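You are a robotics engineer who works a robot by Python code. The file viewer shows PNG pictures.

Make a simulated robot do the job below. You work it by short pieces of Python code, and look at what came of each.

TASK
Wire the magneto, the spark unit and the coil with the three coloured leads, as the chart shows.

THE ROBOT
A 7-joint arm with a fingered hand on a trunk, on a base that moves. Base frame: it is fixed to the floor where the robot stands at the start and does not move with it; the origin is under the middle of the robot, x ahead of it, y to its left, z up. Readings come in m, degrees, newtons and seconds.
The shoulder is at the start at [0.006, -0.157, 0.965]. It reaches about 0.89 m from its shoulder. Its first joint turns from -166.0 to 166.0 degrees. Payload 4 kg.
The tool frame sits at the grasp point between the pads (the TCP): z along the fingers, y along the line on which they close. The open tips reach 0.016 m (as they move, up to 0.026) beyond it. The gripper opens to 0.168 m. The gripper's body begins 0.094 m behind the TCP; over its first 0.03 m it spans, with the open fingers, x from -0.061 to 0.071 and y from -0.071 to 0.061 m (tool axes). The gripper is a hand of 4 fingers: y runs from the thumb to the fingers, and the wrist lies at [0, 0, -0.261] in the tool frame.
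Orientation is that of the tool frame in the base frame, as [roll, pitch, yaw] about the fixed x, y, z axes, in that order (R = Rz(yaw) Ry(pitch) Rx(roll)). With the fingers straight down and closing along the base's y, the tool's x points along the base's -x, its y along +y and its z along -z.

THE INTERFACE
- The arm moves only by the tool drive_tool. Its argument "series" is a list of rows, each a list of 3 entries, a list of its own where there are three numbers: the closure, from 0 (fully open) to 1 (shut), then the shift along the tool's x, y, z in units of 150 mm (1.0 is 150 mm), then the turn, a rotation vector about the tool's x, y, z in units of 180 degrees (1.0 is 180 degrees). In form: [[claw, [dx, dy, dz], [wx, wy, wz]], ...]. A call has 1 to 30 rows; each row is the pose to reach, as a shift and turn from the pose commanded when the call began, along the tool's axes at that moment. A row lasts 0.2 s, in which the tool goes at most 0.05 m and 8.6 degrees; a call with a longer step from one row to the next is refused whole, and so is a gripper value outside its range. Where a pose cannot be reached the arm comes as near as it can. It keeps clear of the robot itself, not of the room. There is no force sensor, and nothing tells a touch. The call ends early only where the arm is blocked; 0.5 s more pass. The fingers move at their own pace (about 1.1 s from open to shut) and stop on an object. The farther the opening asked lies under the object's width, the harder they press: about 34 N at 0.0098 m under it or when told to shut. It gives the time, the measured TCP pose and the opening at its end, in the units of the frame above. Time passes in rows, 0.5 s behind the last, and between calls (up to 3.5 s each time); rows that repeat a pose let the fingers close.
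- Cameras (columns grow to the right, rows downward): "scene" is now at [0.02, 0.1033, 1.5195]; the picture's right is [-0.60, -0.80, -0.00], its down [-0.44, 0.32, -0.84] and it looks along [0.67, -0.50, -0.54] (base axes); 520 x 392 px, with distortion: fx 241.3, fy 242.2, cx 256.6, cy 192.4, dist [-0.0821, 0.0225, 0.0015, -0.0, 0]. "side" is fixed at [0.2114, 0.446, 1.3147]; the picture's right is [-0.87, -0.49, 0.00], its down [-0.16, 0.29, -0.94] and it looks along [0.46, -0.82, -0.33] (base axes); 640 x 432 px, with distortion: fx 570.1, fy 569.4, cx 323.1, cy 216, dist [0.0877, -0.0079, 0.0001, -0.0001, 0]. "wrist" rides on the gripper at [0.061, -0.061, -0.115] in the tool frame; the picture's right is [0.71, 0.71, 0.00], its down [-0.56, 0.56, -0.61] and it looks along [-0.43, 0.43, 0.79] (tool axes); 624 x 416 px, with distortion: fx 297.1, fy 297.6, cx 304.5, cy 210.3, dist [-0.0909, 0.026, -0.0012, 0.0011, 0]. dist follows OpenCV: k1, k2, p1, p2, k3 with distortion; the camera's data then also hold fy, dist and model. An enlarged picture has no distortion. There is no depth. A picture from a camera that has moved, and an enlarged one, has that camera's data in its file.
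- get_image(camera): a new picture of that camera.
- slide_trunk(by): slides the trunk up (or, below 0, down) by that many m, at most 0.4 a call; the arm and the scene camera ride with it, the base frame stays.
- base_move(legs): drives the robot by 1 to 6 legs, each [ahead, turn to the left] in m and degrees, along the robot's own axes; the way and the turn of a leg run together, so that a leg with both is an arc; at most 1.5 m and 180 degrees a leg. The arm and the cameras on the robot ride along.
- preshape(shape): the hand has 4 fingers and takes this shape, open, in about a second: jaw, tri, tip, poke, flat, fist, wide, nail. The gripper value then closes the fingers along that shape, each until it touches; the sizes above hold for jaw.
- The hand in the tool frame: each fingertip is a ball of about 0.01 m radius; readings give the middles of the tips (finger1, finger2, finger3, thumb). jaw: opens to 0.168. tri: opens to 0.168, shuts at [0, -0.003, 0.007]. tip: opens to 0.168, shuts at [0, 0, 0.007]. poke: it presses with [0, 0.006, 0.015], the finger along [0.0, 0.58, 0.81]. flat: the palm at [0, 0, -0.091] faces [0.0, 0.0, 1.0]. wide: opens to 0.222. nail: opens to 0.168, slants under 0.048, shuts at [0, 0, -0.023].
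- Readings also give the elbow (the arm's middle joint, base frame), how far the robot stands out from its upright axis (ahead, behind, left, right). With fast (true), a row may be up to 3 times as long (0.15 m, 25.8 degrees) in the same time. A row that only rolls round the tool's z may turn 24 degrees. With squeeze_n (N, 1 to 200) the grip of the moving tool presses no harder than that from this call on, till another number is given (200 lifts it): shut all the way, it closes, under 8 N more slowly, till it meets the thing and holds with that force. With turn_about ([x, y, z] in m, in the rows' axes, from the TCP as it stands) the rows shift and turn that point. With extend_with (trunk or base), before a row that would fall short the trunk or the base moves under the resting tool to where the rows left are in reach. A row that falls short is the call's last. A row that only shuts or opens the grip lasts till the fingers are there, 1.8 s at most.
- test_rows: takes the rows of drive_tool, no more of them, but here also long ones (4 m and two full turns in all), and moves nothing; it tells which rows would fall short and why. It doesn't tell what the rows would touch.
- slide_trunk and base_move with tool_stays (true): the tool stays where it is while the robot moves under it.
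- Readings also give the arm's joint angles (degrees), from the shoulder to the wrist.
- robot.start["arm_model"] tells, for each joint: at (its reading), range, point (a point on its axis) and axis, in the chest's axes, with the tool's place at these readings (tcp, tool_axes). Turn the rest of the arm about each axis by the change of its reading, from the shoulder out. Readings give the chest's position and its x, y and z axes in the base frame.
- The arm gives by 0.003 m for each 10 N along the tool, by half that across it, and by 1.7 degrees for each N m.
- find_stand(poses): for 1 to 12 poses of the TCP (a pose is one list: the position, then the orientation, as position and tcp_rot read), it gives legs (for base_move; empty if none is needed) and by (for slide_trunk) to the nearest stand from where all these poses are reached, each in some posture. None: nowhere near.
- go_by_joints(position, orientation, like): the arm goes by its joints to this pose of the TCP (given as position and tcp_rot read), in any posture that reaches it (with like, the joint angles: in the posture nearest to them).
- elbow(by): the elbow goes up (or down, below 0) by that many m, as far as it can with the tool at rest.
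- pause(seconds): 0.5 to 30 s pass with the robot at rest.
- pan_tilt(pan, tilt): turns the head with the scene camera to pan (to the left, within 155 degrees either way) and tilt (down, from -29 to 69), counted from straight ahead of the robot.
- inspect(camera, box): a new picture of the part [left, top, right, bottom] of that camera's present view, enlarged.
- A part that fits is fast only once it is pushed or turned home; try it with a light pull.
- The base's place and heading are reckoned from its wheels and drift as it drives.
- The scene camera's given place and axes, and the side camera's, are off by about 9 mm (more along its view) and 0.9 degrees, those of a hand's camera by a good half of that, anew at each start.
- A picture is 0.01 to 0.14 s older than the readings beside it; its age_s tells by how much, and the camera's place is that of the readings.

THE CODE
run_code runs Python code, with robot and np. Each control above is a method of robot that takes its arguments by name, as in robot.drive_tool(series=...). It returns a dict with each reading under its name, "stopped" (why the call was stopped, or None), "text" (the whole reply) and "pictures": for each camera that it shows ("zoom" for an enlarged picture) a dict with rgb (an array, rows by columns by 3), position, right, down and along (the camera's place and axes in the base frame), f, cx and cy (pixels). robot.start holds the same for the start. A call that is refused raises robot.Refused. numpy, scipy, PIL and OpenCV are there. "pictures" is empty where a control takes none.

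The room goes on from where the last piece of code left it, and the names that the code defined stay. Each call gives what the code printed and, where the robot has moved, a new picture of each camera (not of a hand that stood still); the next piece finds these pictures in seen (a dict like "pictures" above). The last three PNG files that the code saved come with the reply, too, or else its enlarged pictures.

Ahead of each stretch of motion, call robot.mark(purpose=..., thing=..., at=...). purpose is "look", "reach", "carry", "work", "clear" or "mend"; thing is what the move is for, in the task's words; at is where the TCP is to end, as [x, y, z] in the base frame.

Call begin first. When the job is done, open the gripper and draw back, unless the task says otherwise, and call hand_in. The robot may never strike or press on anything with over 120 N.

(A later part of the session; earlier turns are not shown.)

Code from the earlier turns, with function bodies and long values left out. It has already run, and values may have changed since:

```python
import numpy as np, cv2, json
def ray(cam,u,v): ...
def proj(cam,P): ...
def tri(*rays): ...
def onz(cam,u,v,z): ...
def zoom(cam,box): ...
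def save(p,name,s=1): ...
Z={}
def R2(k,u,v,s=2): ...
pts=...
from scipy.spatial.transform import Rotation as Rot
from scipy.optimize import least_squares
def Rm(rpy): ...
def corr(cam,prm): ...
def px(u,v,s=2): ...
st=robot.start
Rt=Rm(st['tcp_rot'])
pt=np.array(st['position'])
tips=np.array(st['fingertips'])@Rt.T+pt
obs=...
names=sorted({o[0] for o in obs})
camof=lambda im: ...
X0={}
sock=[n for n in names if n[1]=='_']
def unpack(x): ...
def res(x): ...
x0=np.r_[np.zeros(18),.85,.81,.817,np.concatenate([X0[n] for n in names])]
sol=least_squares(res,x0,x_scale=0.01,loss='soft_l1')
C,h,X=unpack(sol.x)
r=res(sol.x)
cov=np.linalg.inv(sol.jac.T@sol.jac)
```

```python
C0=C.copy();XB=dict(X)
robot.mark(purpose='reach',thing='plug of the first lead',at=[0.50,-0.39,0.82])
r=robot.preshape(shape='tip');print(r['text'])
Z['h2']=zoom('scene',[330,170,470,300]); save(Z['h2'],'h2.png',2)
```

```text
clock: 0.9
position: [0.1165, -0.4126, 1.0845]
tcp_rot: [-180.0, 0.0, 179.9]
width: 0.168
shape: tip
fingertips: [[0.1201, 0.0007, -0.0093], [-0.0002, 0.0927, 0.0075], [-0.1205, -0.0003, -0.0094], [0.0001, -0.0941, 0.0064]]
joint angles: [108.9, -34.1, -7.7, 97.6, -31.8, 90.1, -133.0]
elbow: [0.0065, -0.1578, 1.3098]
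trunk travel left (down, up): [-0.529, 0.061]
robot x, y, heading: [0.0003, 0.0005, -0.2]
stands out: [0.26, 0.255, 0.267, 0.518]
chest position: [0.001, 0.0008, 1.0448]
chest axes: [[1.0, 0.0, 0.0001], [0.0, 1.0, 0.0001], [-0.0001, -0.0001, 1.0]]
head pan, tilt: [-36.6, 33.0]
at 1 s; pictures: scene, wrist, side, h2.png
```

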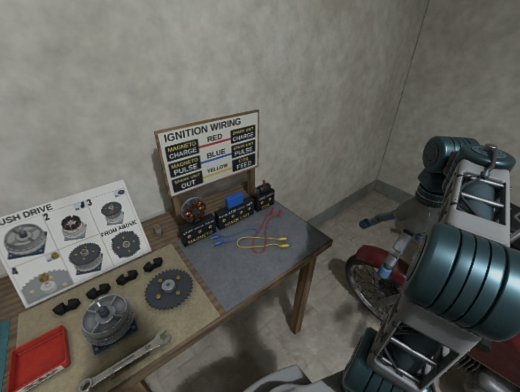

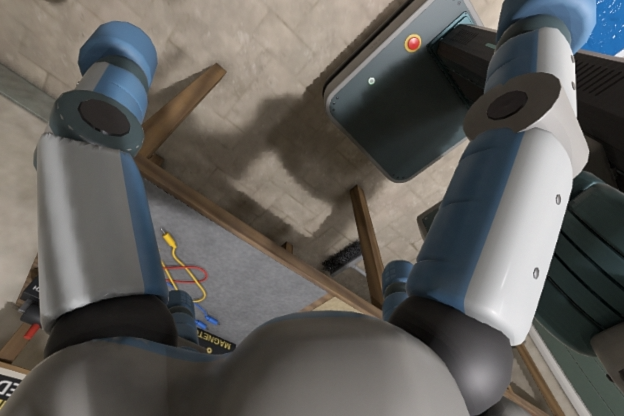

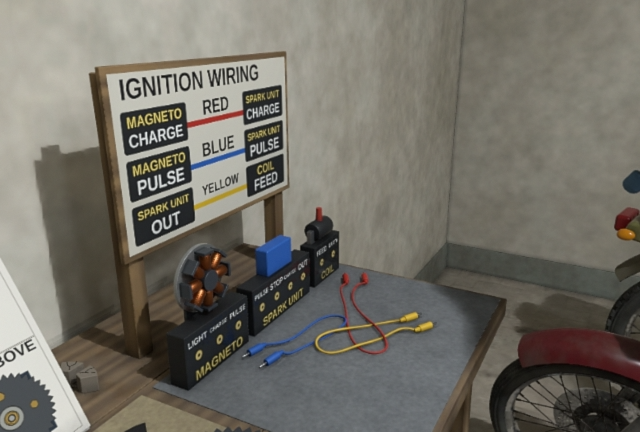

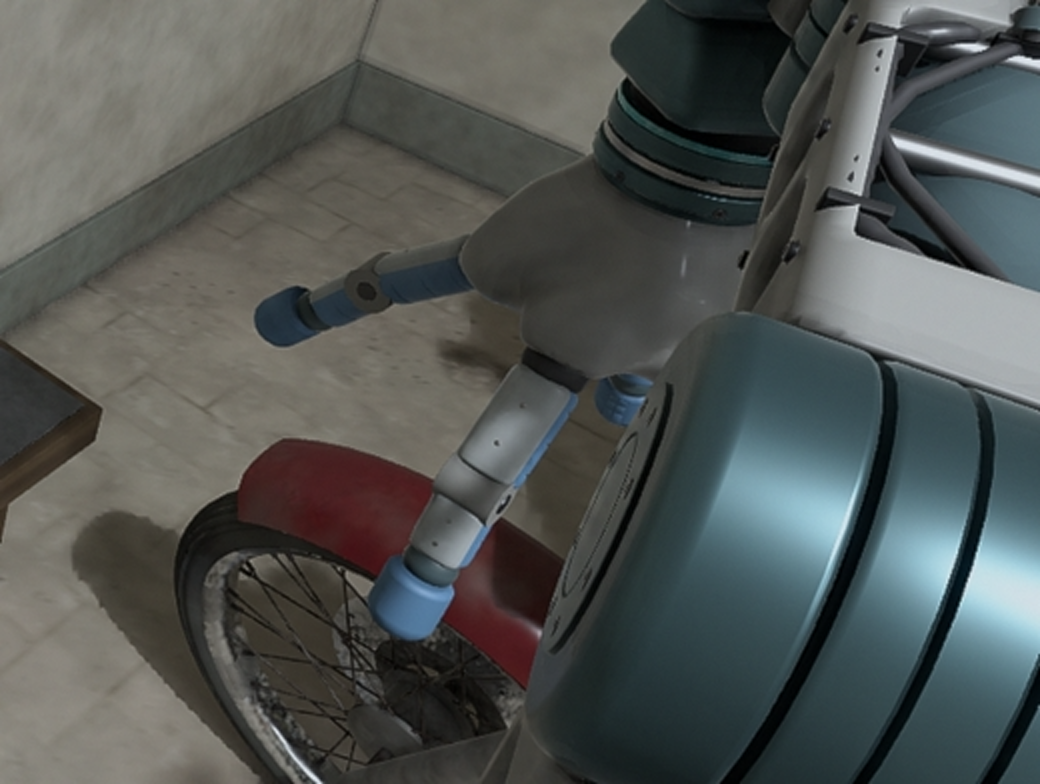

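```python
def toolframe(p): return (np.array(p)-pt)@Rt
def hit_plane(cam,uv,n,p0):
    o,d=ray(cam,*uv);return o+d*((p0-o)@n)/(d@n)
ny=Rt[:,1]
for im,uv,off in (('c5',(440,179),.011),('c5',(360,262),0),('h2',(367,292),.011),('h2',(281,319),0),('c5',(565,125),0),('h2',(465,262),0)):
    print(im,uv,toolframe(hit_plane(corr(Z[im],C0[1]),px(*uv),ny,pt+off*ny)))
Z['w2']=seen['wrist']
# wrist camera: hubs of thumb (faces +x) and finger1 (faces -y)
for im,uv,n,off in (('w0',(101,117),Rt[:,0],.011),('w0',(469,116),-Rt[:,1],.011),('w2',(506,105),-Rt[:,1],.011)):
    print(im,uv,toolframe(hit_plane(corr(Z[im],C0[2]),uv,n,pt+off*n)))
Z['s5']=zoom('side',[130,195,350,345]);save(Z['s5'],'s5.png',2)
Z['c6']=zoom('scene',[160,160,285,255]);save(Z['c6'],'c6.png',2)
save(Z['w2'],'w2.png',2)
```

```text
c5 (440, 179) [-0.0745  0.011  -0.0508]
c5 (360, 262) [-0.0926 -0.      0.0034]
h2 (367, 292) [-0.0808  0.011  -0.0559]
h2 (281, 319) [-0.1162 -0.     -0.0102]
c5 (565, 125) [-0.0515 -0.     -0.082 ]
h2 (465, 262) [-0.0535 -0.     -0.0848]
w0 (101, 117) [ 0.011  -0.0775 -0.0512]
w0 (469, 116) [ 0.0708 -0.011  -0.0385]
w2 (506, 105) [ 0.078  -0.011  -0.0443]
at 1 s; pictures: s5.png, c6.png, w2.png
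```

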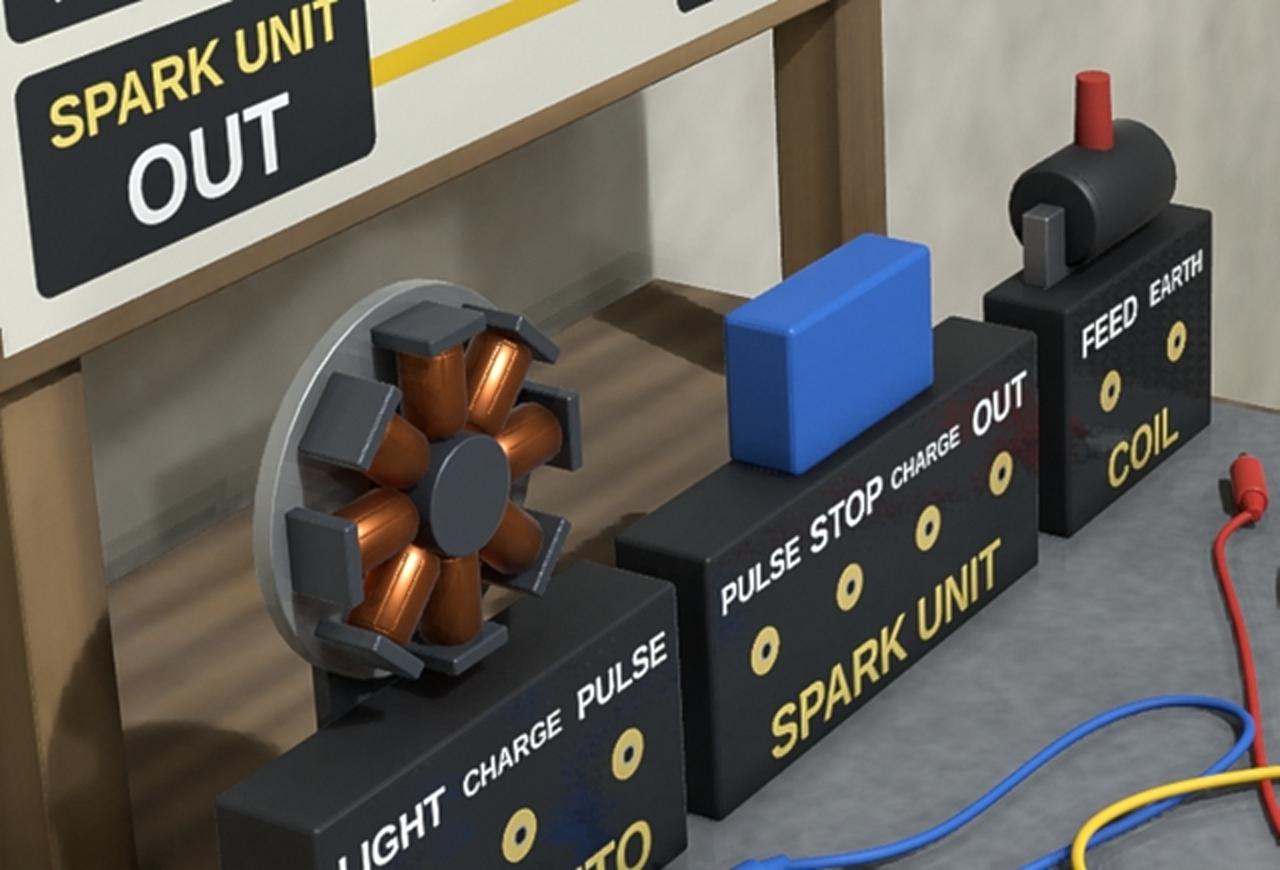

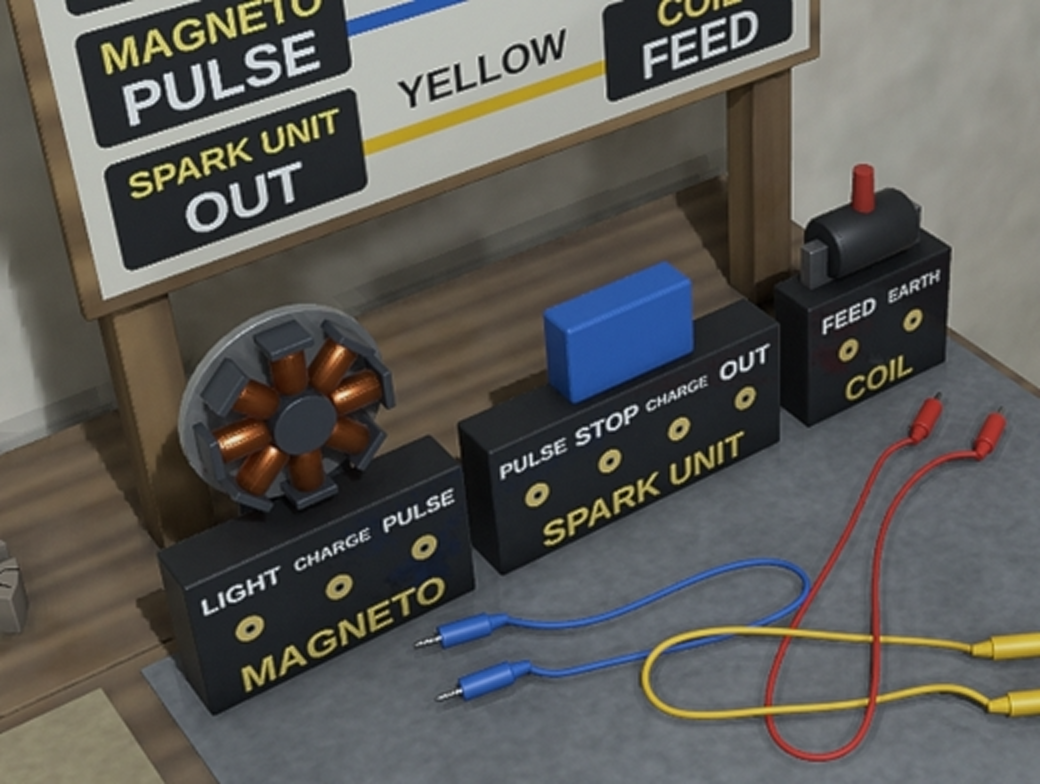

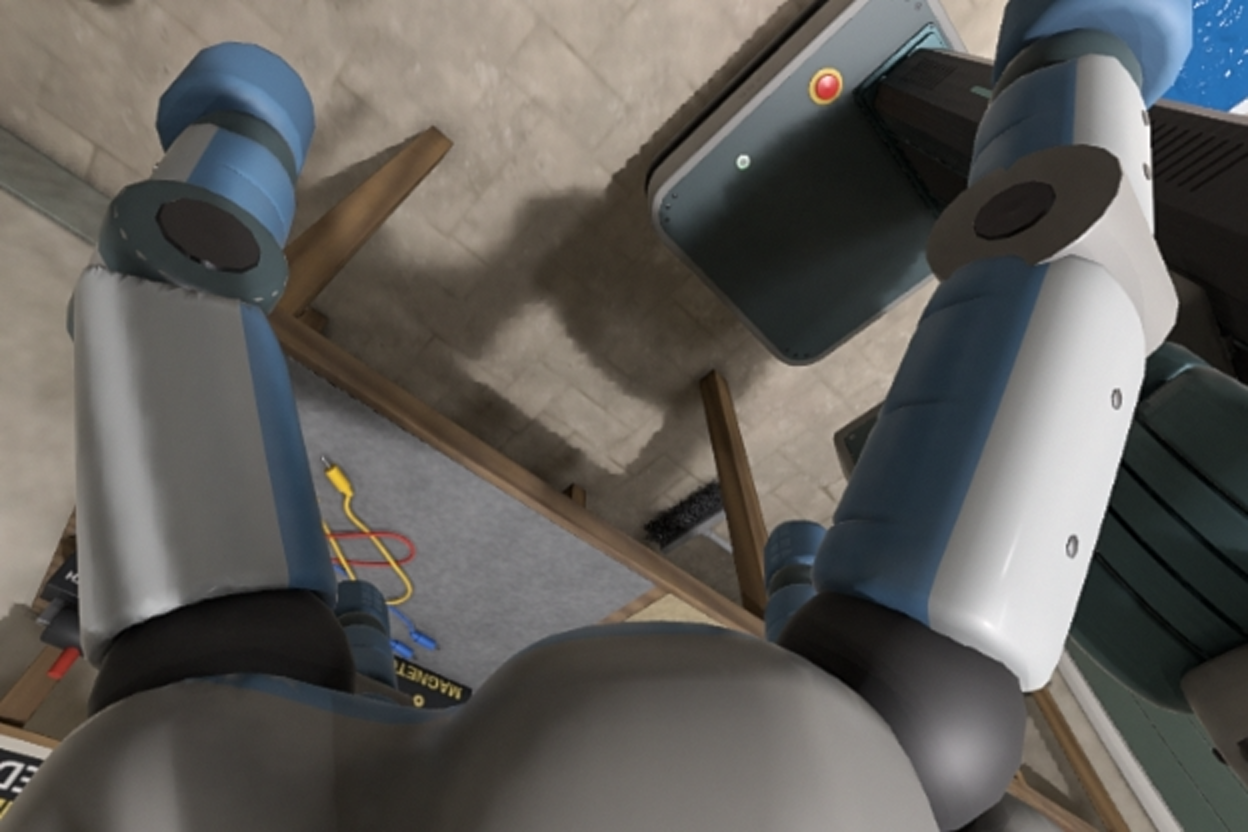

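```python
def Rc(k,u,v): return ray(corr(Z[k],C0[camof(k)]),*px(u,v))
def onzc(k,u,v,z):
    o,d=Rc(k,u,v);return o+d*(z-o[2])/d[2]
zp=0.8079
G={'b1tip':('c1',422,404),'b1back':('c1',560,362),'b2tip':('c1',454,482),'b2back':('c1',594,433),
   'r1tip':('c2',735,335),'r1back':('c2',699,403),'r2tip':('c2',827,356),'r2back':('c2',795,428),
   'y1tip':('c3',895,461),'y1front':('c3',861,463),'y1rear':('c3',787,470),'y1back':('c3',757,473),'y2tip':('c3',923,542),'y2front':('c3',887,545),'y2rear':('c3',811,552),'y2back':('c3',781,556)}
Q={k:onzc(*v,zp) for k,v in G.items()}
for n in ('b1','b2','r1','r2','y1','y2'):
    d=Q[n+'tip']-Q[n+'back'];print(n,Q[n+'tip'],Q[n+'back'],'len %.4f head %.1f'%(np.linalg.norm(d),np.degrees(np.arctan2(d[1],d[0]))))
for n in ('y1','y2'): print([round(np.linalg.norm(Q[n+'tip']-Q[n+k]),4) for k in ('front','rear','back')])
for nm,a,b in (('stator hub',('s5',468,495),('c6',309,425)),('stator top',('s5',435,343),('c6',268,352)),('module top fl',('s5',790,331),('c6',563,328)),('module top fr',('s5',929,247),('c6',690,280)),('coil term',('s5',1093,75),('c6',863,169)),('chart bl',('s5',5,358),('c6',104,299))):
    print(nm,tri(Rc(*a),Rc(*b)))
print('leg R',onzc('t',609,620,0),onzc('w2',433,127,0),'leg L',onzc('w2',712,371,0))
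for nm,uv in (('blue',[(560,362),(650,372),(740,347),(850,298),(940,280),(997,315),(940,365),(800,408),(640,443),(594,433)]),):
    c=np.array([onzc('c1',u,v,.804) for u,v in uv]);print(nm,np.linalg.norm(np.diff(c,axis=0),axis=1).sum(),c[:,:2])
for nm,uv in (('red',[(672,163),(625,192),(575,290),(510,410),(465,505),(460,580),(490,620),(540,631),(595,595),(615,500),(617,340),(650,245),(710,192),(768,184)]),('yellow',[(757,473),(600,455),(400,443),(310,462),(276,515),(300,555),(370,568),(600,549),(720,527),(781,556)])):
    c=np.array([onzc('c3',u,v,.804) for u,v in uv]);print(nm,np.linalg.norm(np.diff(c,axis=0),axis=1).sum(),c[:,:2])
AM=robot.start['arm_model'];q0=np.array(AM['at']);PT=np.array(AM['point']);AX=np.array(AM['axis']);AX/=np.linalg.norm(AX,axis=1)[:,None];RG=np.array(AM['range'])
def fk(q,full=False):
    R=np.eye(3);t=np.zeros(3);js=[];ax=[]
    for i in range(7):
        js.append(R@PT[i]+t);ax.append(R@AX[i])
        Ri=Rot.from_rotvec(AX[i]*np.radians(q[i]-q0[i])).as_matrix()
        t=t+R@(PT[i]-Ri@PT[i]);R=R@Ri
    p=R@np.array(AM['tcp'])+t;Rr=R@np.array(AM['tool_axes']).T
    return (p,Rr,np.array(js),np.array(ax)) if full else (p,Rr)
def grot(psi,th,cam='L',roll=0):
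    ps,t=np.radians(psi),np.radians(th)
    z=np.array([np.sin(t)*np.cos(ps),np.sin(t)*np.sin(ps),-np.cos(t)]);f=np.array([np.cos(t)*np.cos(ps),np.cos(t)*np.sin(ps),np.sin(t)]);l=np.array([-np.sin(ps),np.cos(ps),0])
    u={'L':l,'R':-l,'T':f,'B':-f}[cam];v=np.cross(z,u)
    R=np.stack([(u+v)/2**.5,(v-u)/2**.5,z],1)
    return Rot.from_rotvec(np.radians(roll)*np.array([np.cos(ps),np.sin(ps),0])).as_matrix()@R
print(fk(q0))
```

```text
b1 [ 0.7131 -0.1629  0.8079] [ 0.7031 -0.2119  0.8079] len 0.0500 head 78.4
b2 [ 0.6734 -0.1546  0.8079] [ 0.6655 -0.2042  0.8079] len 0.0502 head 80.9
r1 [ 0.7188 -0.5151  0.8079] [ 0.6932 -0.4754  0.8079] len 0.0472 head -57.1
r2 [ 0.6863 -0.5359  0.8079] [ 0.6591 -0.4956  0.8079] len 0.0486 head -56.0
y1 [ 0.5189 -0.4321  0.8079] [ 0.5428 -0.3897  0.8079] len 0.0486 head -119.4
y2 [ 0.4851 -0.4135  0.8079] [ 0.5085 -0.3709  0.8079] len 0.0486 head -118.8
[np.float64(0.0119), np.float64(0.038), np.float64(0.0486)]
[np.float64(0.0123), np.float64(0.0383), np.float64(0.0486)]
stator hub (array([ 0.7446, -0.1397,  0.9418]), [0.000638307183312829, 0.0006383071833129763])
stator top (array([ 0.7399, -0.1256,  0.9915]), [0.001014819137515423, 0.0010148191375153933])
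module top fl (array([ 0.745 , -0.28  ,  0.9373]), [0.0011705757044505399, 0.0011705757044506103])
module top fr (array([ 0.7478, -0.3592,  0.9352]), [0.0001324412940544353, 0.00013244129405436125])
coil term (array([ 0.764 , -0.4883,  0.9514]), [0.00012250740130011556, 0.00012250740130029648])
chart bl (array([ 0.8469, -0.0852,  0.9792]), [7.6819746901117e-06, 7.681974690027578e-06])
leg R [ 0.4527 -0.515   0.    ] [ 0.4603 -0.5477  0.    ] leg L [0.4403 0.2501 0.    ]
blue 0.3351729404756904 [[ 0.7068 -0.2137]
 [ 0.6835 -0.2369]
 [ 0.6754 -0.2695]
 [ 0.6735 -0.3157]
 [ 0.6619 -0.3479]
 [ 0.6343 -0.3537]
 [ 0.6255 -0.3219]
 [ 0.637  -0.27  ]
 [ 0.6555 -0.2163]
 [ 0.6691 -0.2059]]
red 0.5472071071965564 [[ 0.6967 -0.4774]
 [ 0.6935 -0.4511]
 [ 0.6591 -0.4001]
 [ 0.6216 -0.3421]
 [ 0.5932 -0.302 ]
 [ 0.5662 -0.2805]
 [ 0.5461 -0.2782]
 [ 0.5326 -0.2885]
 [ 0.5344 -0.3126]
 [ 0.5646 -0.3448]
 [ 0.628  -0.3956]
 [ 0.6628 -0.439 ]
 [ 0.6738 -0.4779]
 [ 0.6642 -0.4995]]
yellow 0.3733992046872199 [[ 0.5457 -0.3925]
 [ 0.5849 -0.354 ]
 [ 0.6311 -0.3011]
 [ 0.6419 -0.2706]
 [ 0.6274 -0.2473]
 [ 0.6071 -0.2438]
 [ 0.5883 -0.2594]
 [ 0.5497 -0.3266]
 [ 0.5336 -0.3656]
 [ 0.5112 -0.3736]]
(array([ 0.1164, -0.4129,  0.0404]), array([[-1.    ,  0.0001, -0.0006],
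       [ 0.0001,  1.    , -0.0006],
       [ 0.0006, -0.0006, -1.    ]]))
at 1 s; pictures: none, as the robot has not moved
```

```python
def rodr(a,t):
    K=np.array([[0,-a[2],a[1]],[a[2],0,-a[0]],[-a[1],a[0],0]]);return np.eye(3)+np.sin(t)*K+(1-np.cos(t))*K@K
TC=np.array(AM['tcp']);TA=np.array(AM['tool_axes']).T
def fk(q,full=False):
    R=np.eye(3);t=np.zeros(3);js=np.zeros((7,3));ax=np.zeros((7,3))
    for i in range(7):
        js[i]=R@PT[i]+t;ax[i]=R@AX[i]
        Ri=rodr(AX[i],np.radians(q[i]-q0[i]))
        t=t+R@(PT[i]-Ri@PT[i]);R=R@Ri
    return (R@TC+t,R@TA,js,ax) if full else (R@TC+t,R@TA)
def rv(R): return Rot.from_matrix(R).as_rotvec()
def ik(p,R,q,it=60,k0=0.05):
    q=q.copy();mid=RG.mean(1);half=(RG[:,1]-RG[:,0])/2
    for i in range(it):
        pp,RR,js,ax=fk(q,True);e=np.r_[p-pp,0.25*rv(R@RR.T)]
        J=np.r_[np.cross(ax,pp-js).T,0.25*ax.T]
        Ji=J.T@np.linalg.inv(J@J.T+1e-4*np.eye(6));dq=Ji@e
        if i<it-10: dq+=(np.eye(7)-Ji@J)@(-k0*6*((q-mid)/half)**5)
        dq*=min(1,0.3/np.abs(dq).max());q=np.clip(q+np.degrees(dq),RG[:,0],RG[:,1])
    pp,RR=fk(q);return q,np.linalg.norm(np.r_[p-pp,0.25*rv(R@RR.T)])
TH=55
def pinch_tool(cam,a=0.0155):
    s=a*2**.5/2
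    return {'L':np.array([-s,-s,.007]),'R':np.array([s,s,.007]),'T':np.array([-s,s,.007])}[cam]
def hd(psi): return np.array([np.cos(np.radians(psi)),np.sin(np.radians(psi)),0])
tg={}
for n in ('b1','b2','r1','r2','y1','y2'):
    d=Q[n+'tip']-Q[n+'back'];psi=np.degrees(np.arctan2(d[1],d[0]));tg[n]=(Q[n+'tip']-.034*hd(psi)+[0,0,.0035],psi)
for n in ('M_charge','M_pulse','S_pulse','S_charge','S_out','C_feed'): tg[n]=(XB[n]-.022*hd(1.6)+[0,0,.0035],1.6)
def pose(n,cam,th=TH):
    p,psi=tg[n];R=grot(psi,th,cam);return p-R@pinch_tool(cam),R
rng=np.random.default_rng(0)
seeds=[q0]+[rng.uniform(RG[:,0]*.7,RG[:,1]*.7) for _ in range(5)]
import time;t0=time.time()
for (bx,by,bh,cz) in ((0,0,0,1.045),(.11,0,0,1.045),(.11,-.02,-25,1.045)):
    Rb=Rot.from_euler('z',bh,degrees=True).as_matrix();print('stand',bx,by,bh,cz)
    for n in ('b2','r1','y2','M_charge','S_pulse','C_feed'):
        p,R=pose(n,'L');p=Rb.T@(p-[bx,by,cz]);R=Rb.T@R;out=[]
        for s in seeds:
            q,e=ik(p,R,s)
            if e<1e-3 and not any(abs(q-o).max()<15 for o in out): out.append(q)
        print(n,[np.round(o).astype(int).tolist() for o in out])
print(time.time()-t0)
print(robot.find_stand(poses=[list(pose(n,'L')[0])+list(Rot.from_matrix(pose(n,'L')[1]).as_euler('xyz',degrees=True)) for n in tg]))
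```

```text
stand 0 0 0 1.045
b2 []
r1 [[4, 32, 58, 77, 17, -8, 59], [-12, 53, 65, 63, 13, -2, 55]]
y2 [[-17, 41, 66, 69, 67, 27, 97]]
M_charge [[29, -13, 28, 128, -17, -28, 26], [-9, 47, 32, 122, -34, -18, 7], [66, -66, 36, 110, -1, -21, 44], [-28, 72, 39, 109, -36, -10, 7]]
S_pulse [[35, -1, 35, 115, -30, -17, 13], [15, 30, 37, 112, -37, -11, 6], [70, -52, 41, 101, -17, -15, 29], [-15, 68, 46, 94, -42, 0, 6], [-2, 53, 42, 104, -41, -5, 4]]
C_feed [[47, 5, 61, 65, -42, 10, 17], [65, -19, 63, 60, -37, 10, 21], [25, 34, 66, 54, -49, 17, 17]]
stand 0.11 0 0 1.045
b2 []
r1 [[4, 45, 45, 103, 8, -23, 53], [-15, 68, 52, 90, 3, -16, 48]]
y2 [[-34, 70, 55, 90, 57, 14, 102]]
M_charge [[71, -74, 24, 135, 1, -34, 47], [-32, 93, 32, 127, -47, -9, -12]]
S_pulse [[58, -24, 26, 135, -32, -26, 7], [-1, 68, 34, 124, -50, -3, -15], [86, -66, 32, 119, -20, -23, 24]]
C_feed [[53, 9, 48, 93, -47, 5, 1], [79, -28, 50, 86, -41, 2, 10], [18, 57, 58, 74, -56, 18, 3], [32, 39, 52, 86, -53, 12, 0]]
stand 0.11 -0.02 -25 1.045
b2 [[20, -2, 62, 81, -76, 46, -25]]
r1 [[-5, 14, 40, 118, 22, -28, 70], [-30, 50, 44, 107, 11, -25, 56], [63, -81, 54, 89, 39, -4, 83], [-42, 65, 48, 98, 7, -21, 53]]
y2 [[-62, 67, 53, 96, 58, 16, 108]]
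M_charge [[49, -89, 27, 130, 13, -30, 59], [-65, 95, 31, 129, -44, -13, -8]]
S_pulse [[46, -55, 26, 131, -16, -30, 27], [-34, 74, 32, 128, -49, -6, -15], [63, -77, 32, 119, -11, -25, 33]]
C_feed [[31, 0, 42, 104, -44, -2, 0], [65, -47, 48, 89, -35, -2, 14], [-12, 59, 51, 86, -54, 13, -2], [3, 40, 46, 97, -51, 7, -4]]
1.4548838138580322
{'stopped': None, 'text': 'legs: [[0.0, -45.0], [0.2121, 0.0], [0.0, 45.0]]\nby: 0.0', 'legs': [[0.0, -45.0], [0.2121, 0.0], [0.0, 45.0]], 'by': 0.0, 'pictures': {}}
at 1 s; pictures: scene, wrist, side
```

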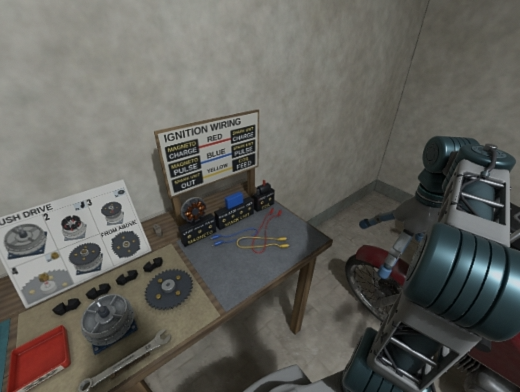

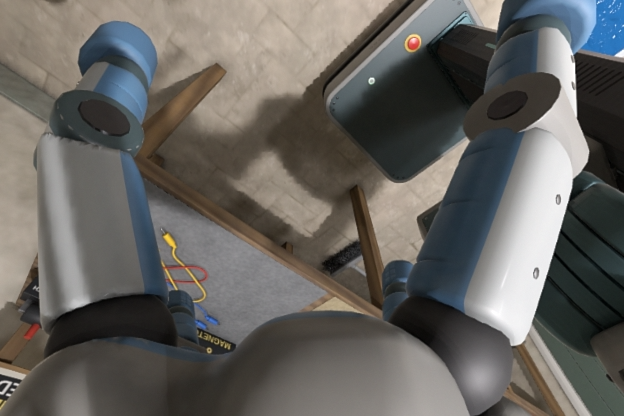

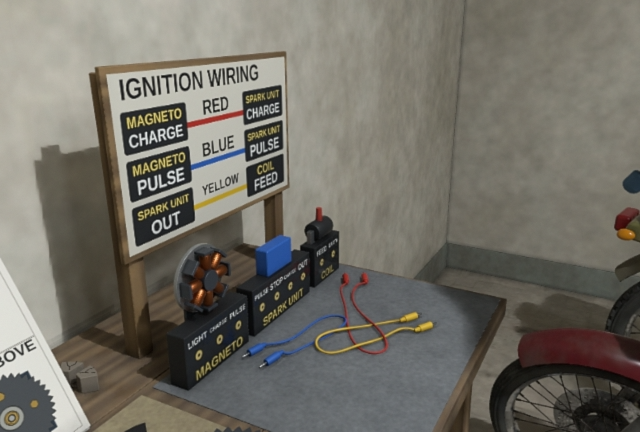

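```python
def arc(s,a):
    a_=np.radians(a)
    return (s,0.) if abs(a)<1e-6 else (s/a_*np.sin(a_),s/a_*(1-np.cos(a_)))
def qual(q):
    pp,RR,js,ax=fk(q,True);J=np.r_[np.cross(ax,pp-js).T,0.25*ax.T]
    return np.minimum(q-RG[:,0],RG[:,1]-q).min(),np.linalg.svd(J)[1][-1]
seedq=np.array([35,10,40,105,-30,-10,10.])
for (s,bh) in ((.16,0),(.2,0),(.12,-25),(.16,-20),(.16,-40),(.2,-25),(.2,-45),(.12,-45),(.08,-45),(.12,-60)):
  for cz in (1.045,1.10):
    bx,by=arc(s,bh);Rb=Rot.from_euler('z',bh,degrees=True).as_matrix();o=[]
    for n in ('b2','r2','y1','M_charge','S_pulse','C_feed'):
        p,R=pose(n,'L');p=Rb.T@(p-[bx,by,cz]);R=Rb.T@R
        q,e=ik(p,R,seedq,it=120);m,sv=qual(q)
        o.append('%s:%s'%(n,'%3.0f/%.3f'%(m,sv) if e<1e-3 else '   --    '))
    print(s,bh,cz,np.round([bx,by],2),' '.join(o))
Z['c7']=zoom('scene',[200,260,520,392]);save(Z['c7'],'c7.png',2)
```

```text
0.16 0 1.045 [0.16 0.  ] b2:  9/0.046 r2: 33/0.079 y1: 28/0.092 M_charge: 15/0.056 S_pulse: 22/0.076 C_feed: 35/0.090
0.16 0 1.1 [0.16 0.  ] b2: 15/0.046 r2: 34/0.070 y1: 29/0.090 M_charge: 16/0.044 S_pulse: 22/0.070 C_feed: 35/0.090
0.2 0 1.045 [0.2 0. ] b2: 17/0.059 r2: 30/0.074 y1: 31/0.099 M_charge:   --     S_pulse: 18/0.071 C_feed: 33/0.093
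0.2 0 1.1 [0.2 0. ] b2: 23/0.060 r2: 31/0.063 y1: 31/0.096 M_charge: 12/0.038 S_pulse: 19/0.065 C_feed: 33/0.093
0.12 -25 1.045 [ 0.12 -0.03] b2: 11/0.050 r2: 32/0.081 y1: 24/0.085 M_charge: 19/0.063 S_pulse: 25/0.075 C_feed: 41/0.096
0.12 -25 1.1 [ 0.12 -0.03] b2: 15/0.049 r2: 34/0.074 y1: 25/0.082 M_charge: 18/0.049 S_pulse: 25/0.065 C_feed: 41/0.097
0.16 -20 1.045 [ 0.16 -0.03] b2: 17/0.064 r2: 30/0.074 y1: 27/0.094 M_charge:   --     S_pulse: 21/0.069 C_feed: 35/0.098
0.16 -20 1.1 [ 0.16 -0.03] b2: 22/0.063 r2: 31/0.063 y1: 28/0.091 M_charge: 14/0.045 S_pulse: 22/0.059 C_feed: 38/0.099
0.16 -40 1.045 [ 0.15 -0.05] b2: 19/0.071 r2: 30/0.072 y1: 24/0.092 M_charge:   --     S_pulse: 21/0.065 C_feed: 32/0.102
0.16 -40 1.1 [ 0.15 -0.05] b2: 23/0.071 r2: 31/0.062 y1: 26/0.090 M_charge:   --     S_pulse: 22/0.054 C_feed: 34/0.103
0.2 -25 1.045 [ 0.19 -0.04] b2: 23/0.080 r2: 26/0.066 y1: 28/0.100 M_charge:   --     S_pulse: 17/0.060 C_feed: 29/0.102
0.2 -25 1.1 [ 0.19 -0.04] b2: 27/0.080 r2: 28/0.054 y1: 29/0.098 M_charge:   --     S_pulse: 18/0.049 C_feed: 31/0.103
0.2 -45 1.045 [ 0.18 -0.07] b2: 23/0.086 r2: 25/0.064 y1: 26/0.099 M_charge:   --     S_pulse: 17/0.058 C_feed: 31/0.097
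0.2 -45 1.1 [ 0.18 -0.07] b2: 27/0.085 r2: 27/0.052 y1: 27/0.096 M_charge:   --     S_pulse: 17/0.046 C_feed: 31/0.095
0.12 -45 1.045 [ 0.11 -0.04] b2: 13/0.055 r2: 32/0.082 y1: 22/0.083 M_charge: 19/0.066 S_pulse: 25/0.073 C_feed: 38/0.099
0.12 -45 1.1 [ 0.11 -0.04] b2: 17/0.054 r2: 35/0.075 y1: 23/0.080 M_charge:   --     S_pulse: 25/0.062 C_feed: 41/0.101
0.08 -45 1.045 [ 0.07 -0.03] b2:  3/0.030 r2: 36/0.094 y1: 19/0.071 M_charge: 14/0.064 S_pulse: 26/0.080 C_feed: 46/0.093
0.08 -45 1.1 [ 0.07 -0.03] b2:  6/0.028 r2: 40/0.088 y1: 21/0.069 M_charge:  7/0.049 S_pulse: 23/0.071 C_feed: 46/0.094
0.12 -60 1.045 [ 0.1  -0.06] b2: 13/0.054 r2: 33/0.086 y1: 20/0.079 M_charge: 20/0.068 S_pulse: 26/0.074 C_feed: 38/0.100
0.12 -60 1.1 [ 0.1  -0.06] b2: 16/0.052 r2: 36/0.080 y1: 22/0.076 M_charge:  4/0.041 S_pulse: 23/0.061 C_feed: 41/0.102
at 1 s; pictures: c7.png
```

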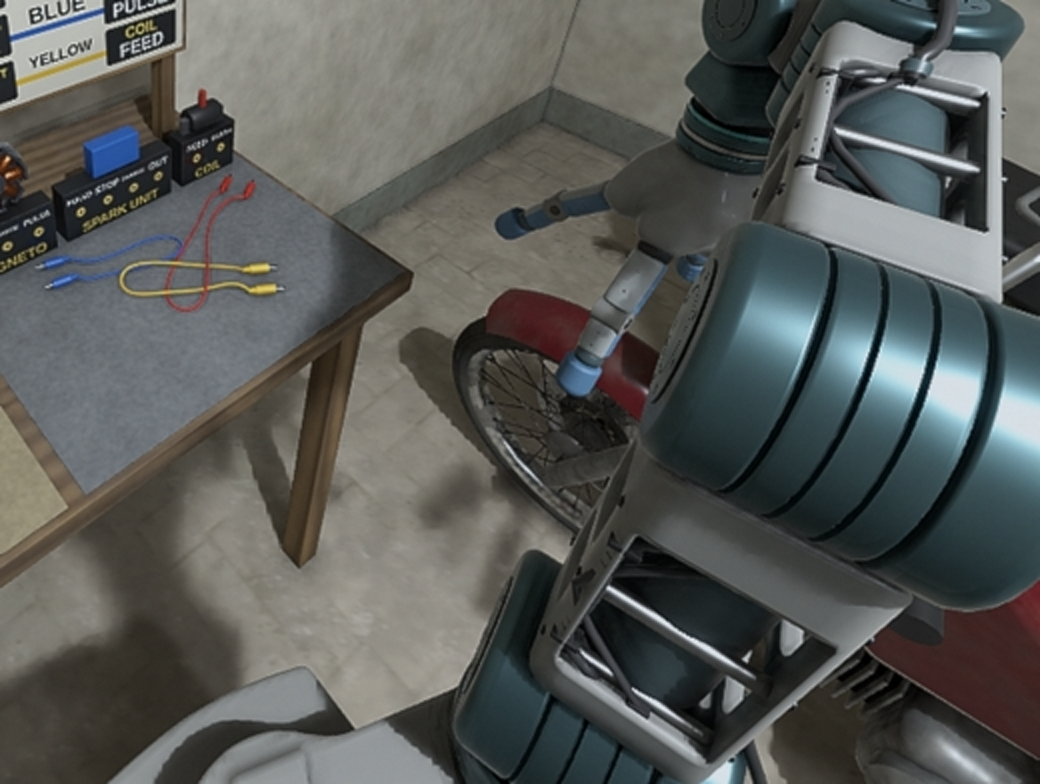

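```python
from scipy.spatial.transform import Slerp
def rows_abs(poses,p0,R0):
    return [[float(c),list(map(float,R0.T@(p-p0)/.15)),list(map(float,rv(R0.T@R)/np.pi))] for c,p,R in poses]
def gp(p,psi,cam='L',th=TH):
    R=grot(psi,th,cam);return np.array(p)-R@pinch_tool(cam),R
up=np.array([0,0,1.])
for (bx,by,bh) in ((.125,-.05,-25),(.135,-.03,-25)):
  Rb=Rot.from_euler('z',bh,degrees=True).as_matrix()
  def tf(pr): return (0.,Rb.T@(pr[0]-[bx,by,0]),Rb.T@pr[1])
  for seq in (['b2','M_pulse','S_pulse'],['r2','M_charge','r1','S_charge'],['y1','C_feed','y2','S_out']):
    L=[]
    for n in seq:
        p,psi=tg[n]
        if n[1]=='_': L+=[gp(p-.08*hd(psi)+.02*up,psi),gp(p,psi),gp(p-.08*hd(psi)+.05*up,psi)]
        else: L+=[gp(p+.10*up-.04*hd(psi),psi),gp(p,psi),gp(p+.06*up,psi)]
    try: print(bx,by,seq,robot.test_rows(series=rows_abs([tf(x) for x in L],pt,Rt))['text'])
    except robot.Refused as e: print('ref',e)
print(tri(ray(corr(robot.start['pictures']['side'],C0[0]),522,345),Rc('c7',490,305)))
```

```text
0.125 -0.05 ['b2', 'M_pulse', 'S_pulse'] would fall short: row 1, 2, 3, 4, 5, 6, 7, 8, 9 (row 1: joint 6, 7 at its end (1 is at the shoulder); short by 0.158 m and 15.0 degrees; another posture of the arm reaches the last pose; with extend_with the robot looks for a place from which the rows are in reach)
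fingertips at the last pose, as now bent (base frame): [[0.55, 0.126, 0.992], [0.62, -0.008, 0.967], [0.54, -0.07, 0.853], [0.493, 0.076, 0.859]]
0.125 -0.05 ['r2', 'M_charge', 'r1', 'S_charge'] would fall short: row 1 (row 1: the arm can't take that pose from this posture; short by 0.609 m and 167.0 degrees; another posture of the arm reaches the last pose; with extend_with the robot looks for a place from which the rows are in reach)
fingertips at the last pose, as now bent (base frame): [[0.592, 0.044, 0.992], [0.661, -0.089, 0.967], [0.581, -0.151, 0.853], [0.535, -0.006, 0.859]]
0.125 -0.05 ['y1', 'C_feed', 'y2', 'S_out'] would fall short: row 1, 2, 3, 4, 5, 6, 7, 8, 9, 10, 11, 12 (row 1: joint 2, 5, 6 at its end (1 is at the shoulder); short by 0.32 m and 83.0 degrees; another posture of the arm reaches the last pose; with extend_with the robot looks for a place from which the rows are in reach)
fingertips at the last pose, as now bent (base frame): [[0.612, 0.003, 0.992], [0.682, -0.13, 0.967], [0.601, -0.192, 0.853], [0.555, -0.047, 0.859]]
0.135 -0.03 ['b2', 'M_pulse', 'S_pulse'] would fall short: row 1, 2, 3, 4, 5, 6, 7, 8, 9 (row 1: joint 6, 7 at its end (1 is at the shoulder); short by 0.152 m and 14.0 degrees; another posture of the arm reaches the last pose; with extend_with the robot looks for a place from which the rows are in reach)
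fingertips at the last pose, as now bent (base frame): [[0.55, 0.103, 0.992], [0.619, -0.03, 0.967], [0.539, -0.092, 0.853], [0.493, 0.053, 0.859]]
0.135 -0.03 ['r2', 'M_charge', 'r1', 'S_charge'] would fall short: row 1 (row 1: the arm can't take that pose from this posture; short by 0.6 m and 167.0 degrees; another posture of the arm reaches the last pose; with extend_with the robot looks for a place from which the rows are in reach)
fingertips at the last pose, as now bent (base frame): [[0.591, 0.022, 0.992], [0.66, -0.112, 0.967], [0.58, -0.174, 0.853], [0.534, -0.028, 0.859]]
0.135 -0.03 ['y1', 'C_feed', 'y2', 'S_out'] would fall short: row 1, 2, 3, 4, 5, 6, 7, 8, 9, 10, 11, 12 (row 1: joint 2, 5, 6 at its end (1 is at the shoulder); short by 0.291 m and 77.0 degrees; another posture of the arm reaches the last pose; with extend_with the robot looks for a place from which the rows are in reach)
fingertips at the last pose, as now bent (base frame): [[0.612, -0.019, 0.992], [0.681, -0.153, 0.967], [0.601, -0.214, 0.853], [0.555, -0.069, 0.859]]
(array([ 0.4145, -0.8752,  0.5401]), [0.0012273817355250346, 0.0012273817355251597])
at 1 s; pictures: scene, wrist, side
```

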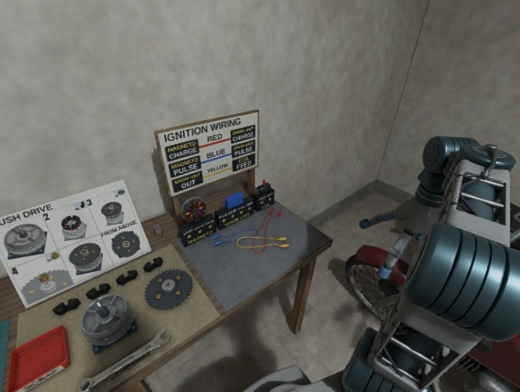

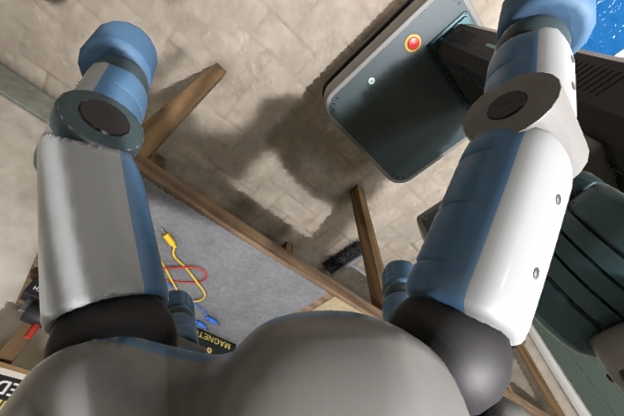

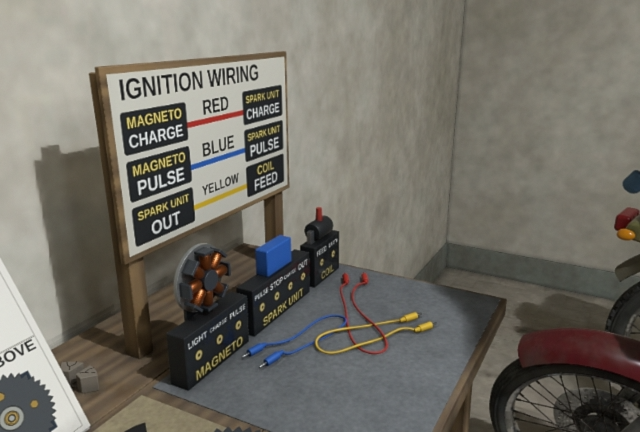

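```python
CH=np.array([0.001,0.0008,1.0448])
for (bx,by,bh) in ((.125,-.05,-25),(.135,-.03,-25)):
  Rb=Rot.from_euler('z',bh,degrees=True).as_matrix()
  def tf(pr): return (0.,Rb.T@(pr[0]-[bx,by,0]),Rb.T@pr[1])
  p,psi=tg['b2'];_,pp,RR=tf(gp(p+.10*up-.04*hd(psi),psi))
  q1,e=ik(pp-CH,RR,seedq,it=150);print(q1,e)
  pre=[(0.,fk(q0+(q1-q0)*s)[0]+CH,fk(q0+(q1-q0)*s)[1]) for s in np.linspace(0,1,7)[1:]]
  print([np.round(Rb@x[1]+[bx,by,0],2).tolist() for x in pre])
  for seq in (['b2','M_pulse','S_pulse'],['S_pulse','r2','M_charge','r1','S_charge'],['S_charge','y1','C_feed','y2','S_out']):
    L=[]
    for n in seq:
        p,psi=tg[n]
        if n[1]=='_': L+=[gp(p-.06*hd(psi)+.02*up,psi),gp(p,psi),gp(p-.06*hd(psi)+.05*up,psi)]
        else: L+=[gp(p+.10*up-.04*hd(psi),psi),gp(p,psi),gp(p+.06*up,psi)]
    try: print(bx,by,seq,robot.test_rows(series=rows_abs(pre+[tf(x) for x in L],pt,Rt))['text'].split('\n')[0])
    except robot.Refused as e: print('ref',e)
```

```text
[ 28.8959 -10.5329  49.6449  80.3501 -84.      47.3742  -6.6957] 0.029036687165131195
[[0.16, -0.53, 1.05], [0.29, -0.54, 1.01], [0.41, -0.52, 0.98], [0.53, -0.45, 0.95], [0.62, -0.35, 0.93], [0.67, -0.24, 0.91]]
0.125 -0.05 ['b2', 'M_pulse', 'S_pulse'] would fall short: row 6, 7 (row 6: joint 5 at its end (1 is at the shoulder); short by 0.005 m and 1.0 degrees; another posture of the arm reaches the last pose; with extend_with the robot looks for a place from which the rows are in reach)
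0.125 -0.05 ['S_pulse', 'r2', 'M_charge', 'r1', 'S_charge'] would fall short: row 6 (row 6: joint 5 at its end (1 is at the shoulder); short by 0.005 m and 1.0 degrees; another posture of the arm reaches the last pose; with extend_with the robot looks for a place from which the rows are in reach)
0.125 -0.05 ['S_charge', 'y1', 'C_feed', 'y2', 'S_out'] would fall short: row 6, 10, 11, 12, 13, 16, 17, 18, 19 (row 6: joint 5 at its end (1 is at the shoulder); short by 0.005 m and 1.0 degrees; another posture of the arm reaches the last pose; with extend_with the robot looks for a place from which the rows are in reach)
[ 29.7186  -8.4752  51.5551  77.0653 -84.      49.1791  -4.624 ] 0.05171186583070086
[[0.17, -0.51, 1.05], [0.29, -0.53, 1.02], [0.41, -0.51, 0.98], [0.53, -0.45, 0.95], [0.62, -0.36, 0.92], [0.68, -0.25, 0.91]]
0.135 -0.03 ['b2', 'M_pulse', 'S_pulse'] would fall short: row 6, 7 (row 6: joint 5 at its end (1 is at the shoulder); short by 0.005 m and 1.0 degrees; another posture of the arm reaches the last pose; with extend_with the robot looks for a place from which the rows are in reach)
0.135 -0.03 ['S_pulse', 'r2', 'M_charge', 'r1', 'S_charge'] would fall short: row 6 (row 6: joint 5 at its end (1 is at the shoulder); short by 0.005 m and 1.0 degrees; another posture of the arm reaches the last pose; with extend_with the robot looks for a place from which the rows are in reach)
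0.135 -0.03 ['S_charge', 'y1', 'C_feed', 'y2', 'S_out'] would fall short: row 6, 10, 11, 12, 13, 16, 17, 18, 19 (row 6: joint 5 at its end (1 is at the shoulder); short by 0.005 m and 1.0 degrees; another posture of the arm reaches the last pose; with extend_with the robot looks for a place from which the rows are in reach)
at 1 s; pictures: scene, wrist, side
```

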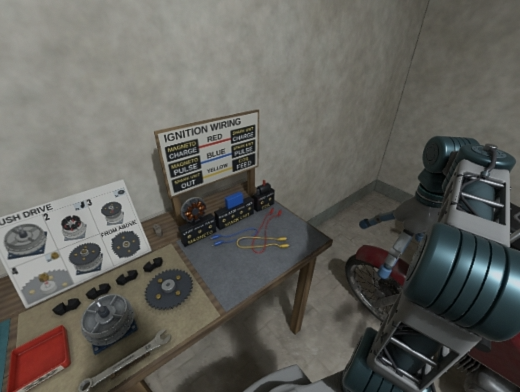

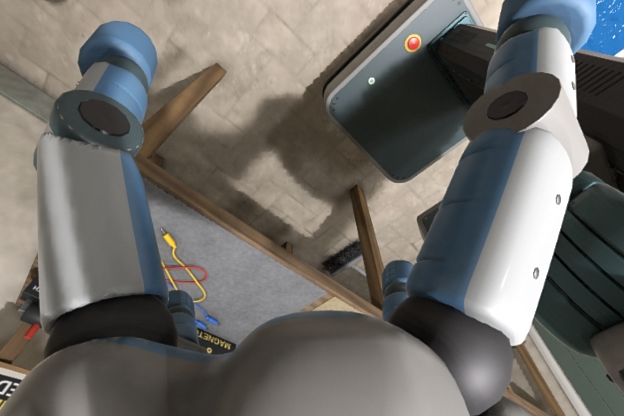

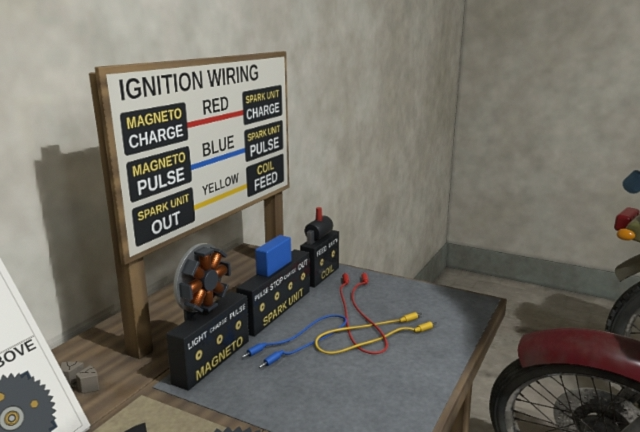

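```python
for (bx,by,bh) in ((.125,-.05,-25),(.15,-.02,-15),(.16,0,0),(.18,0,0)):
  Rb=Rot.from_euler('z',bh,degrees=True).as_matrix()
  def tf(pr): return (0.,Rb.T@(pr[0]-[bx,by,0]),Rb.T@pr[1])
  p,psi=tg['S_charge'];_,pp,RR=tf(gp(p-.06*hd(psi)+.05*up,psi))
  q1,e=ik(pp-CH,RR,seedq,it=150)
  pre=[(0.,fk(q0+(q1-q0)*s)[0]+CH,fk(q0+(q1-q0)*s)[1]) for s in np.linspace(0,1,7)[1:]]
  for seq in (['b2','M_pulse','r2','M_charge'],['y1','C_feed'],['y2','S_out']):
    L=[]
    for n in seq:
        p,psi=tg[n]
        if n[1]=='_': L+=[gp(p-.06*hd(psi)+.0*up,psi),gp(p,psi),gp(p-.06*hd(psi)+.03*up,psi)]
        else: L+=[gp(p+.06*up-.02*hd(psi),psi*.85),gp(p,psi),gp(p+.04*up,psi*.9)]
    try: print(bx,by,seq,robot.test_rows(series=rows_abs(pre+[tf(x) for x in L],pt,Rt))['text'].split('\n')[0][:230])
    except robot.Refused as e: print('ref',e)
```

```text
0.125 -0.05 ['b2', 'M_pulse', 'r2', 'M_charge'] every row is in reach
0.125 -0.05 ['y1', 'C_feed'] would fall short: row 7, 8, 9, 10 (row 7: joint 5 at its end (1 is at the shoulder); short by 0.081 m and 170.0 degrees; another posture of the arm reaches the last pose; with extend_with the robot looks for a place from which the
0.125 -0.05 ['y2', 'S_out'] would fall short: row 7, 8, 9, 10, 11, 12 (row 7: joint 5 at its end (1 is at the shoulder); short by 0.098 m and 165.0 degrees; another posture of the arm reaches the last pose; with extend_with the robot looks for a place from w
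0.15 -0.02 ['b2', 'M_pulse', 'r2', 'M_charge'] every row is in reach
0.15 -0.02 ['y1', 'C_feed'] would fall short: row 7, 8, 9, 10 (row 7: joint 5 at its end (1 is at the shoulder); short by 0.084 m and 176.0 degrees; another posture of the arm reaches the last pose; with extend_with the robot looks for a place from which the
0.15 -0.02 ['y2', 'S_out'] would fall short: row 7, 8, 9, 10, 11, 12 (row 7: joint 5 at its end (1 is at the shoulder); short by 0.1 m and 170.0 degrees; another posture of the arm reaches the last pose; with extend_with the robot looks for a place from whi
0.16 0 ['b2', 'M_pulse', 'r2', 'M_charge'] would fall short: row 13, 14, 15, 16 (row 13: joint 5, 6 at its end (1 is at the shoulder); short by 0.12 m and 124.0 degrees; another posture of the arm reaches the last pose; with extend_with the robot looks for a place from whi
0.16 0 ['y1', 'C_feed'] would fall short: row 7, 8, 9, 10 (row 7: joint 5 at its end (1 is at the shoulder); short by 0.09 m and 186.0 degrees; another posture of the arm reaches the last pose; with extend_with the robot looks for a place from which the 
0.16 0 ['y2', 'S_out'] would fall short: row 7, 8, 9, 10 (row 7: joint 5 at its end (1 is at the shoulder); short by 0.107 m and 181.0 degrees; another posture of the arm reaches the last pose; with extend_with the robot looks for a place from which the
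0.18 0 ['b2', 'M_pulse', 'r2', 'M_charge'] would fall short: row 13, 14, 15, 16 (row 13: joint 5, 6 at its end (1 is at the shoulder); short by 0.119 m and 122.0 degrees; another posture of the arm reaches the last pose; with extend_with the robot looks for a place from wh
0.18 0 ['y1', 'C_feed'] would fall short: row 7, 8, 9, 10 (row 7: joint 5 at its end (1 is at the shoulder); short by 0.089 m and 183.0 degrees; another posture of the arm reaches the last pose; with extend_with the robot looks for a place from which the
0.18 0 ['y2', 'S_out'] would fall short: row 7, 8, 9, 10 (row 7: joint 5 at its end (1 is at the shoulder); short by 0.105 m and 178.0 degrees; another posture of the arm reaches the last pose; with extend_with the robot looks for a place from which the
at 1 s; pictures: scene, wrist, side
```

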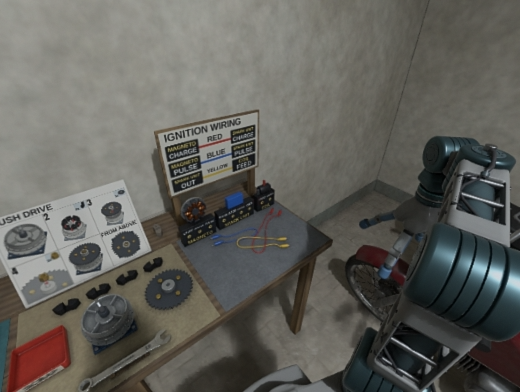

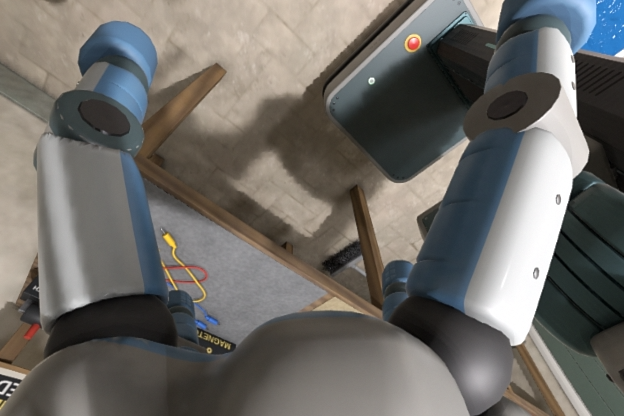

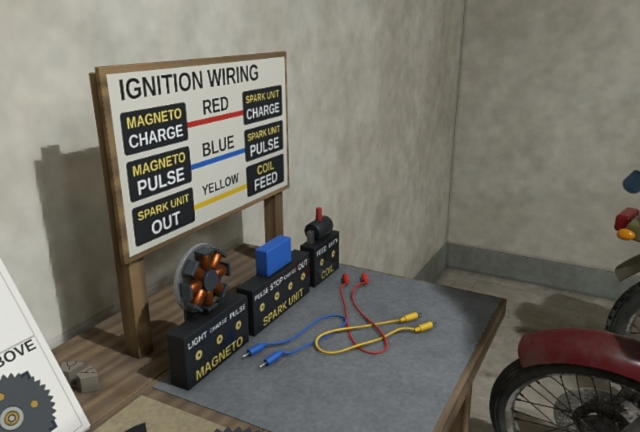

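```python
def rows_abs(poses,p0,R0):
    out=[];prev=np.zeros(3)
    for c,p,R in poses:
        w=rv(R0.T@R);n=np.linalg.norm(w)
        if n>1e-6:
            w2=w*(n-2*np.pi)/n
            if np.linalg.norm(w2-prev)<np.linalg.norm(w-prev): w=w2
        prev=w;out.append([float(c),list(map(float,R0.T@(p-p0)/.15)),list(map(float,w/np.pi))])
    return out
for (bx,by,bh) in ((.125,-.05,-25),(.15,-.02,-15)):
  Rb=Rot.from_euler('z',bh,degrees=True).as_matrix()
  def tf(pr): return (0.,Rb.T@(pr[0]-[bx,by,0]),Rb.T@pr[1])
  p,psi=tg['S_charge'];_,pp,RR=tf(gp(p-.06*hd(psi)+.05*up,psi))
  q1,e=ik(pp-CH,RR,seedq,it=150)
  pre=[(0.,fk(q0+(q1-q0)*s)[0]+CH,fk(q0+(q1-q0)*s)[1]) for s in np.linspace(0,1,7)[1:]]
  for a,b in (('y1','C_feed'),('y2','S_out')):
    p,psi=tg[a];s,ps=tg[b];h0=tg['S_charge'][0]-.06*hd(0)+.05*up
    L=[gp(h0+(p+.06*up-h0)*t,psi*t) for t in np.linspace(0,1,7)[1:]]+[gp(p,psi),gp(p+.04*up,psi)]
    L+=[gp(p+.04*up+(s-.06*hd(0)-p-.04*up)*t,psi*(1-t)) for t in np.linspace(0,1,7)[1:]]+[gp(s,ps)]
    try: print(bx,by,a,robot.test_rows(series=rows_abs(pre+[tf(x) for x in L],pt,Rt))['text'].split('\n')[0][:230])
    except robot.Refused as e: print('ref',e)
```

```text
0.125 -0.05 y1 every row is in reach
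0.125 -0.05 y2 every row is in reach
0.15 -0.02 y1 every row is in reach
0.15 -0.02 y2 every row is in reach
at 1 s; pictures: scene, wrist, side
```

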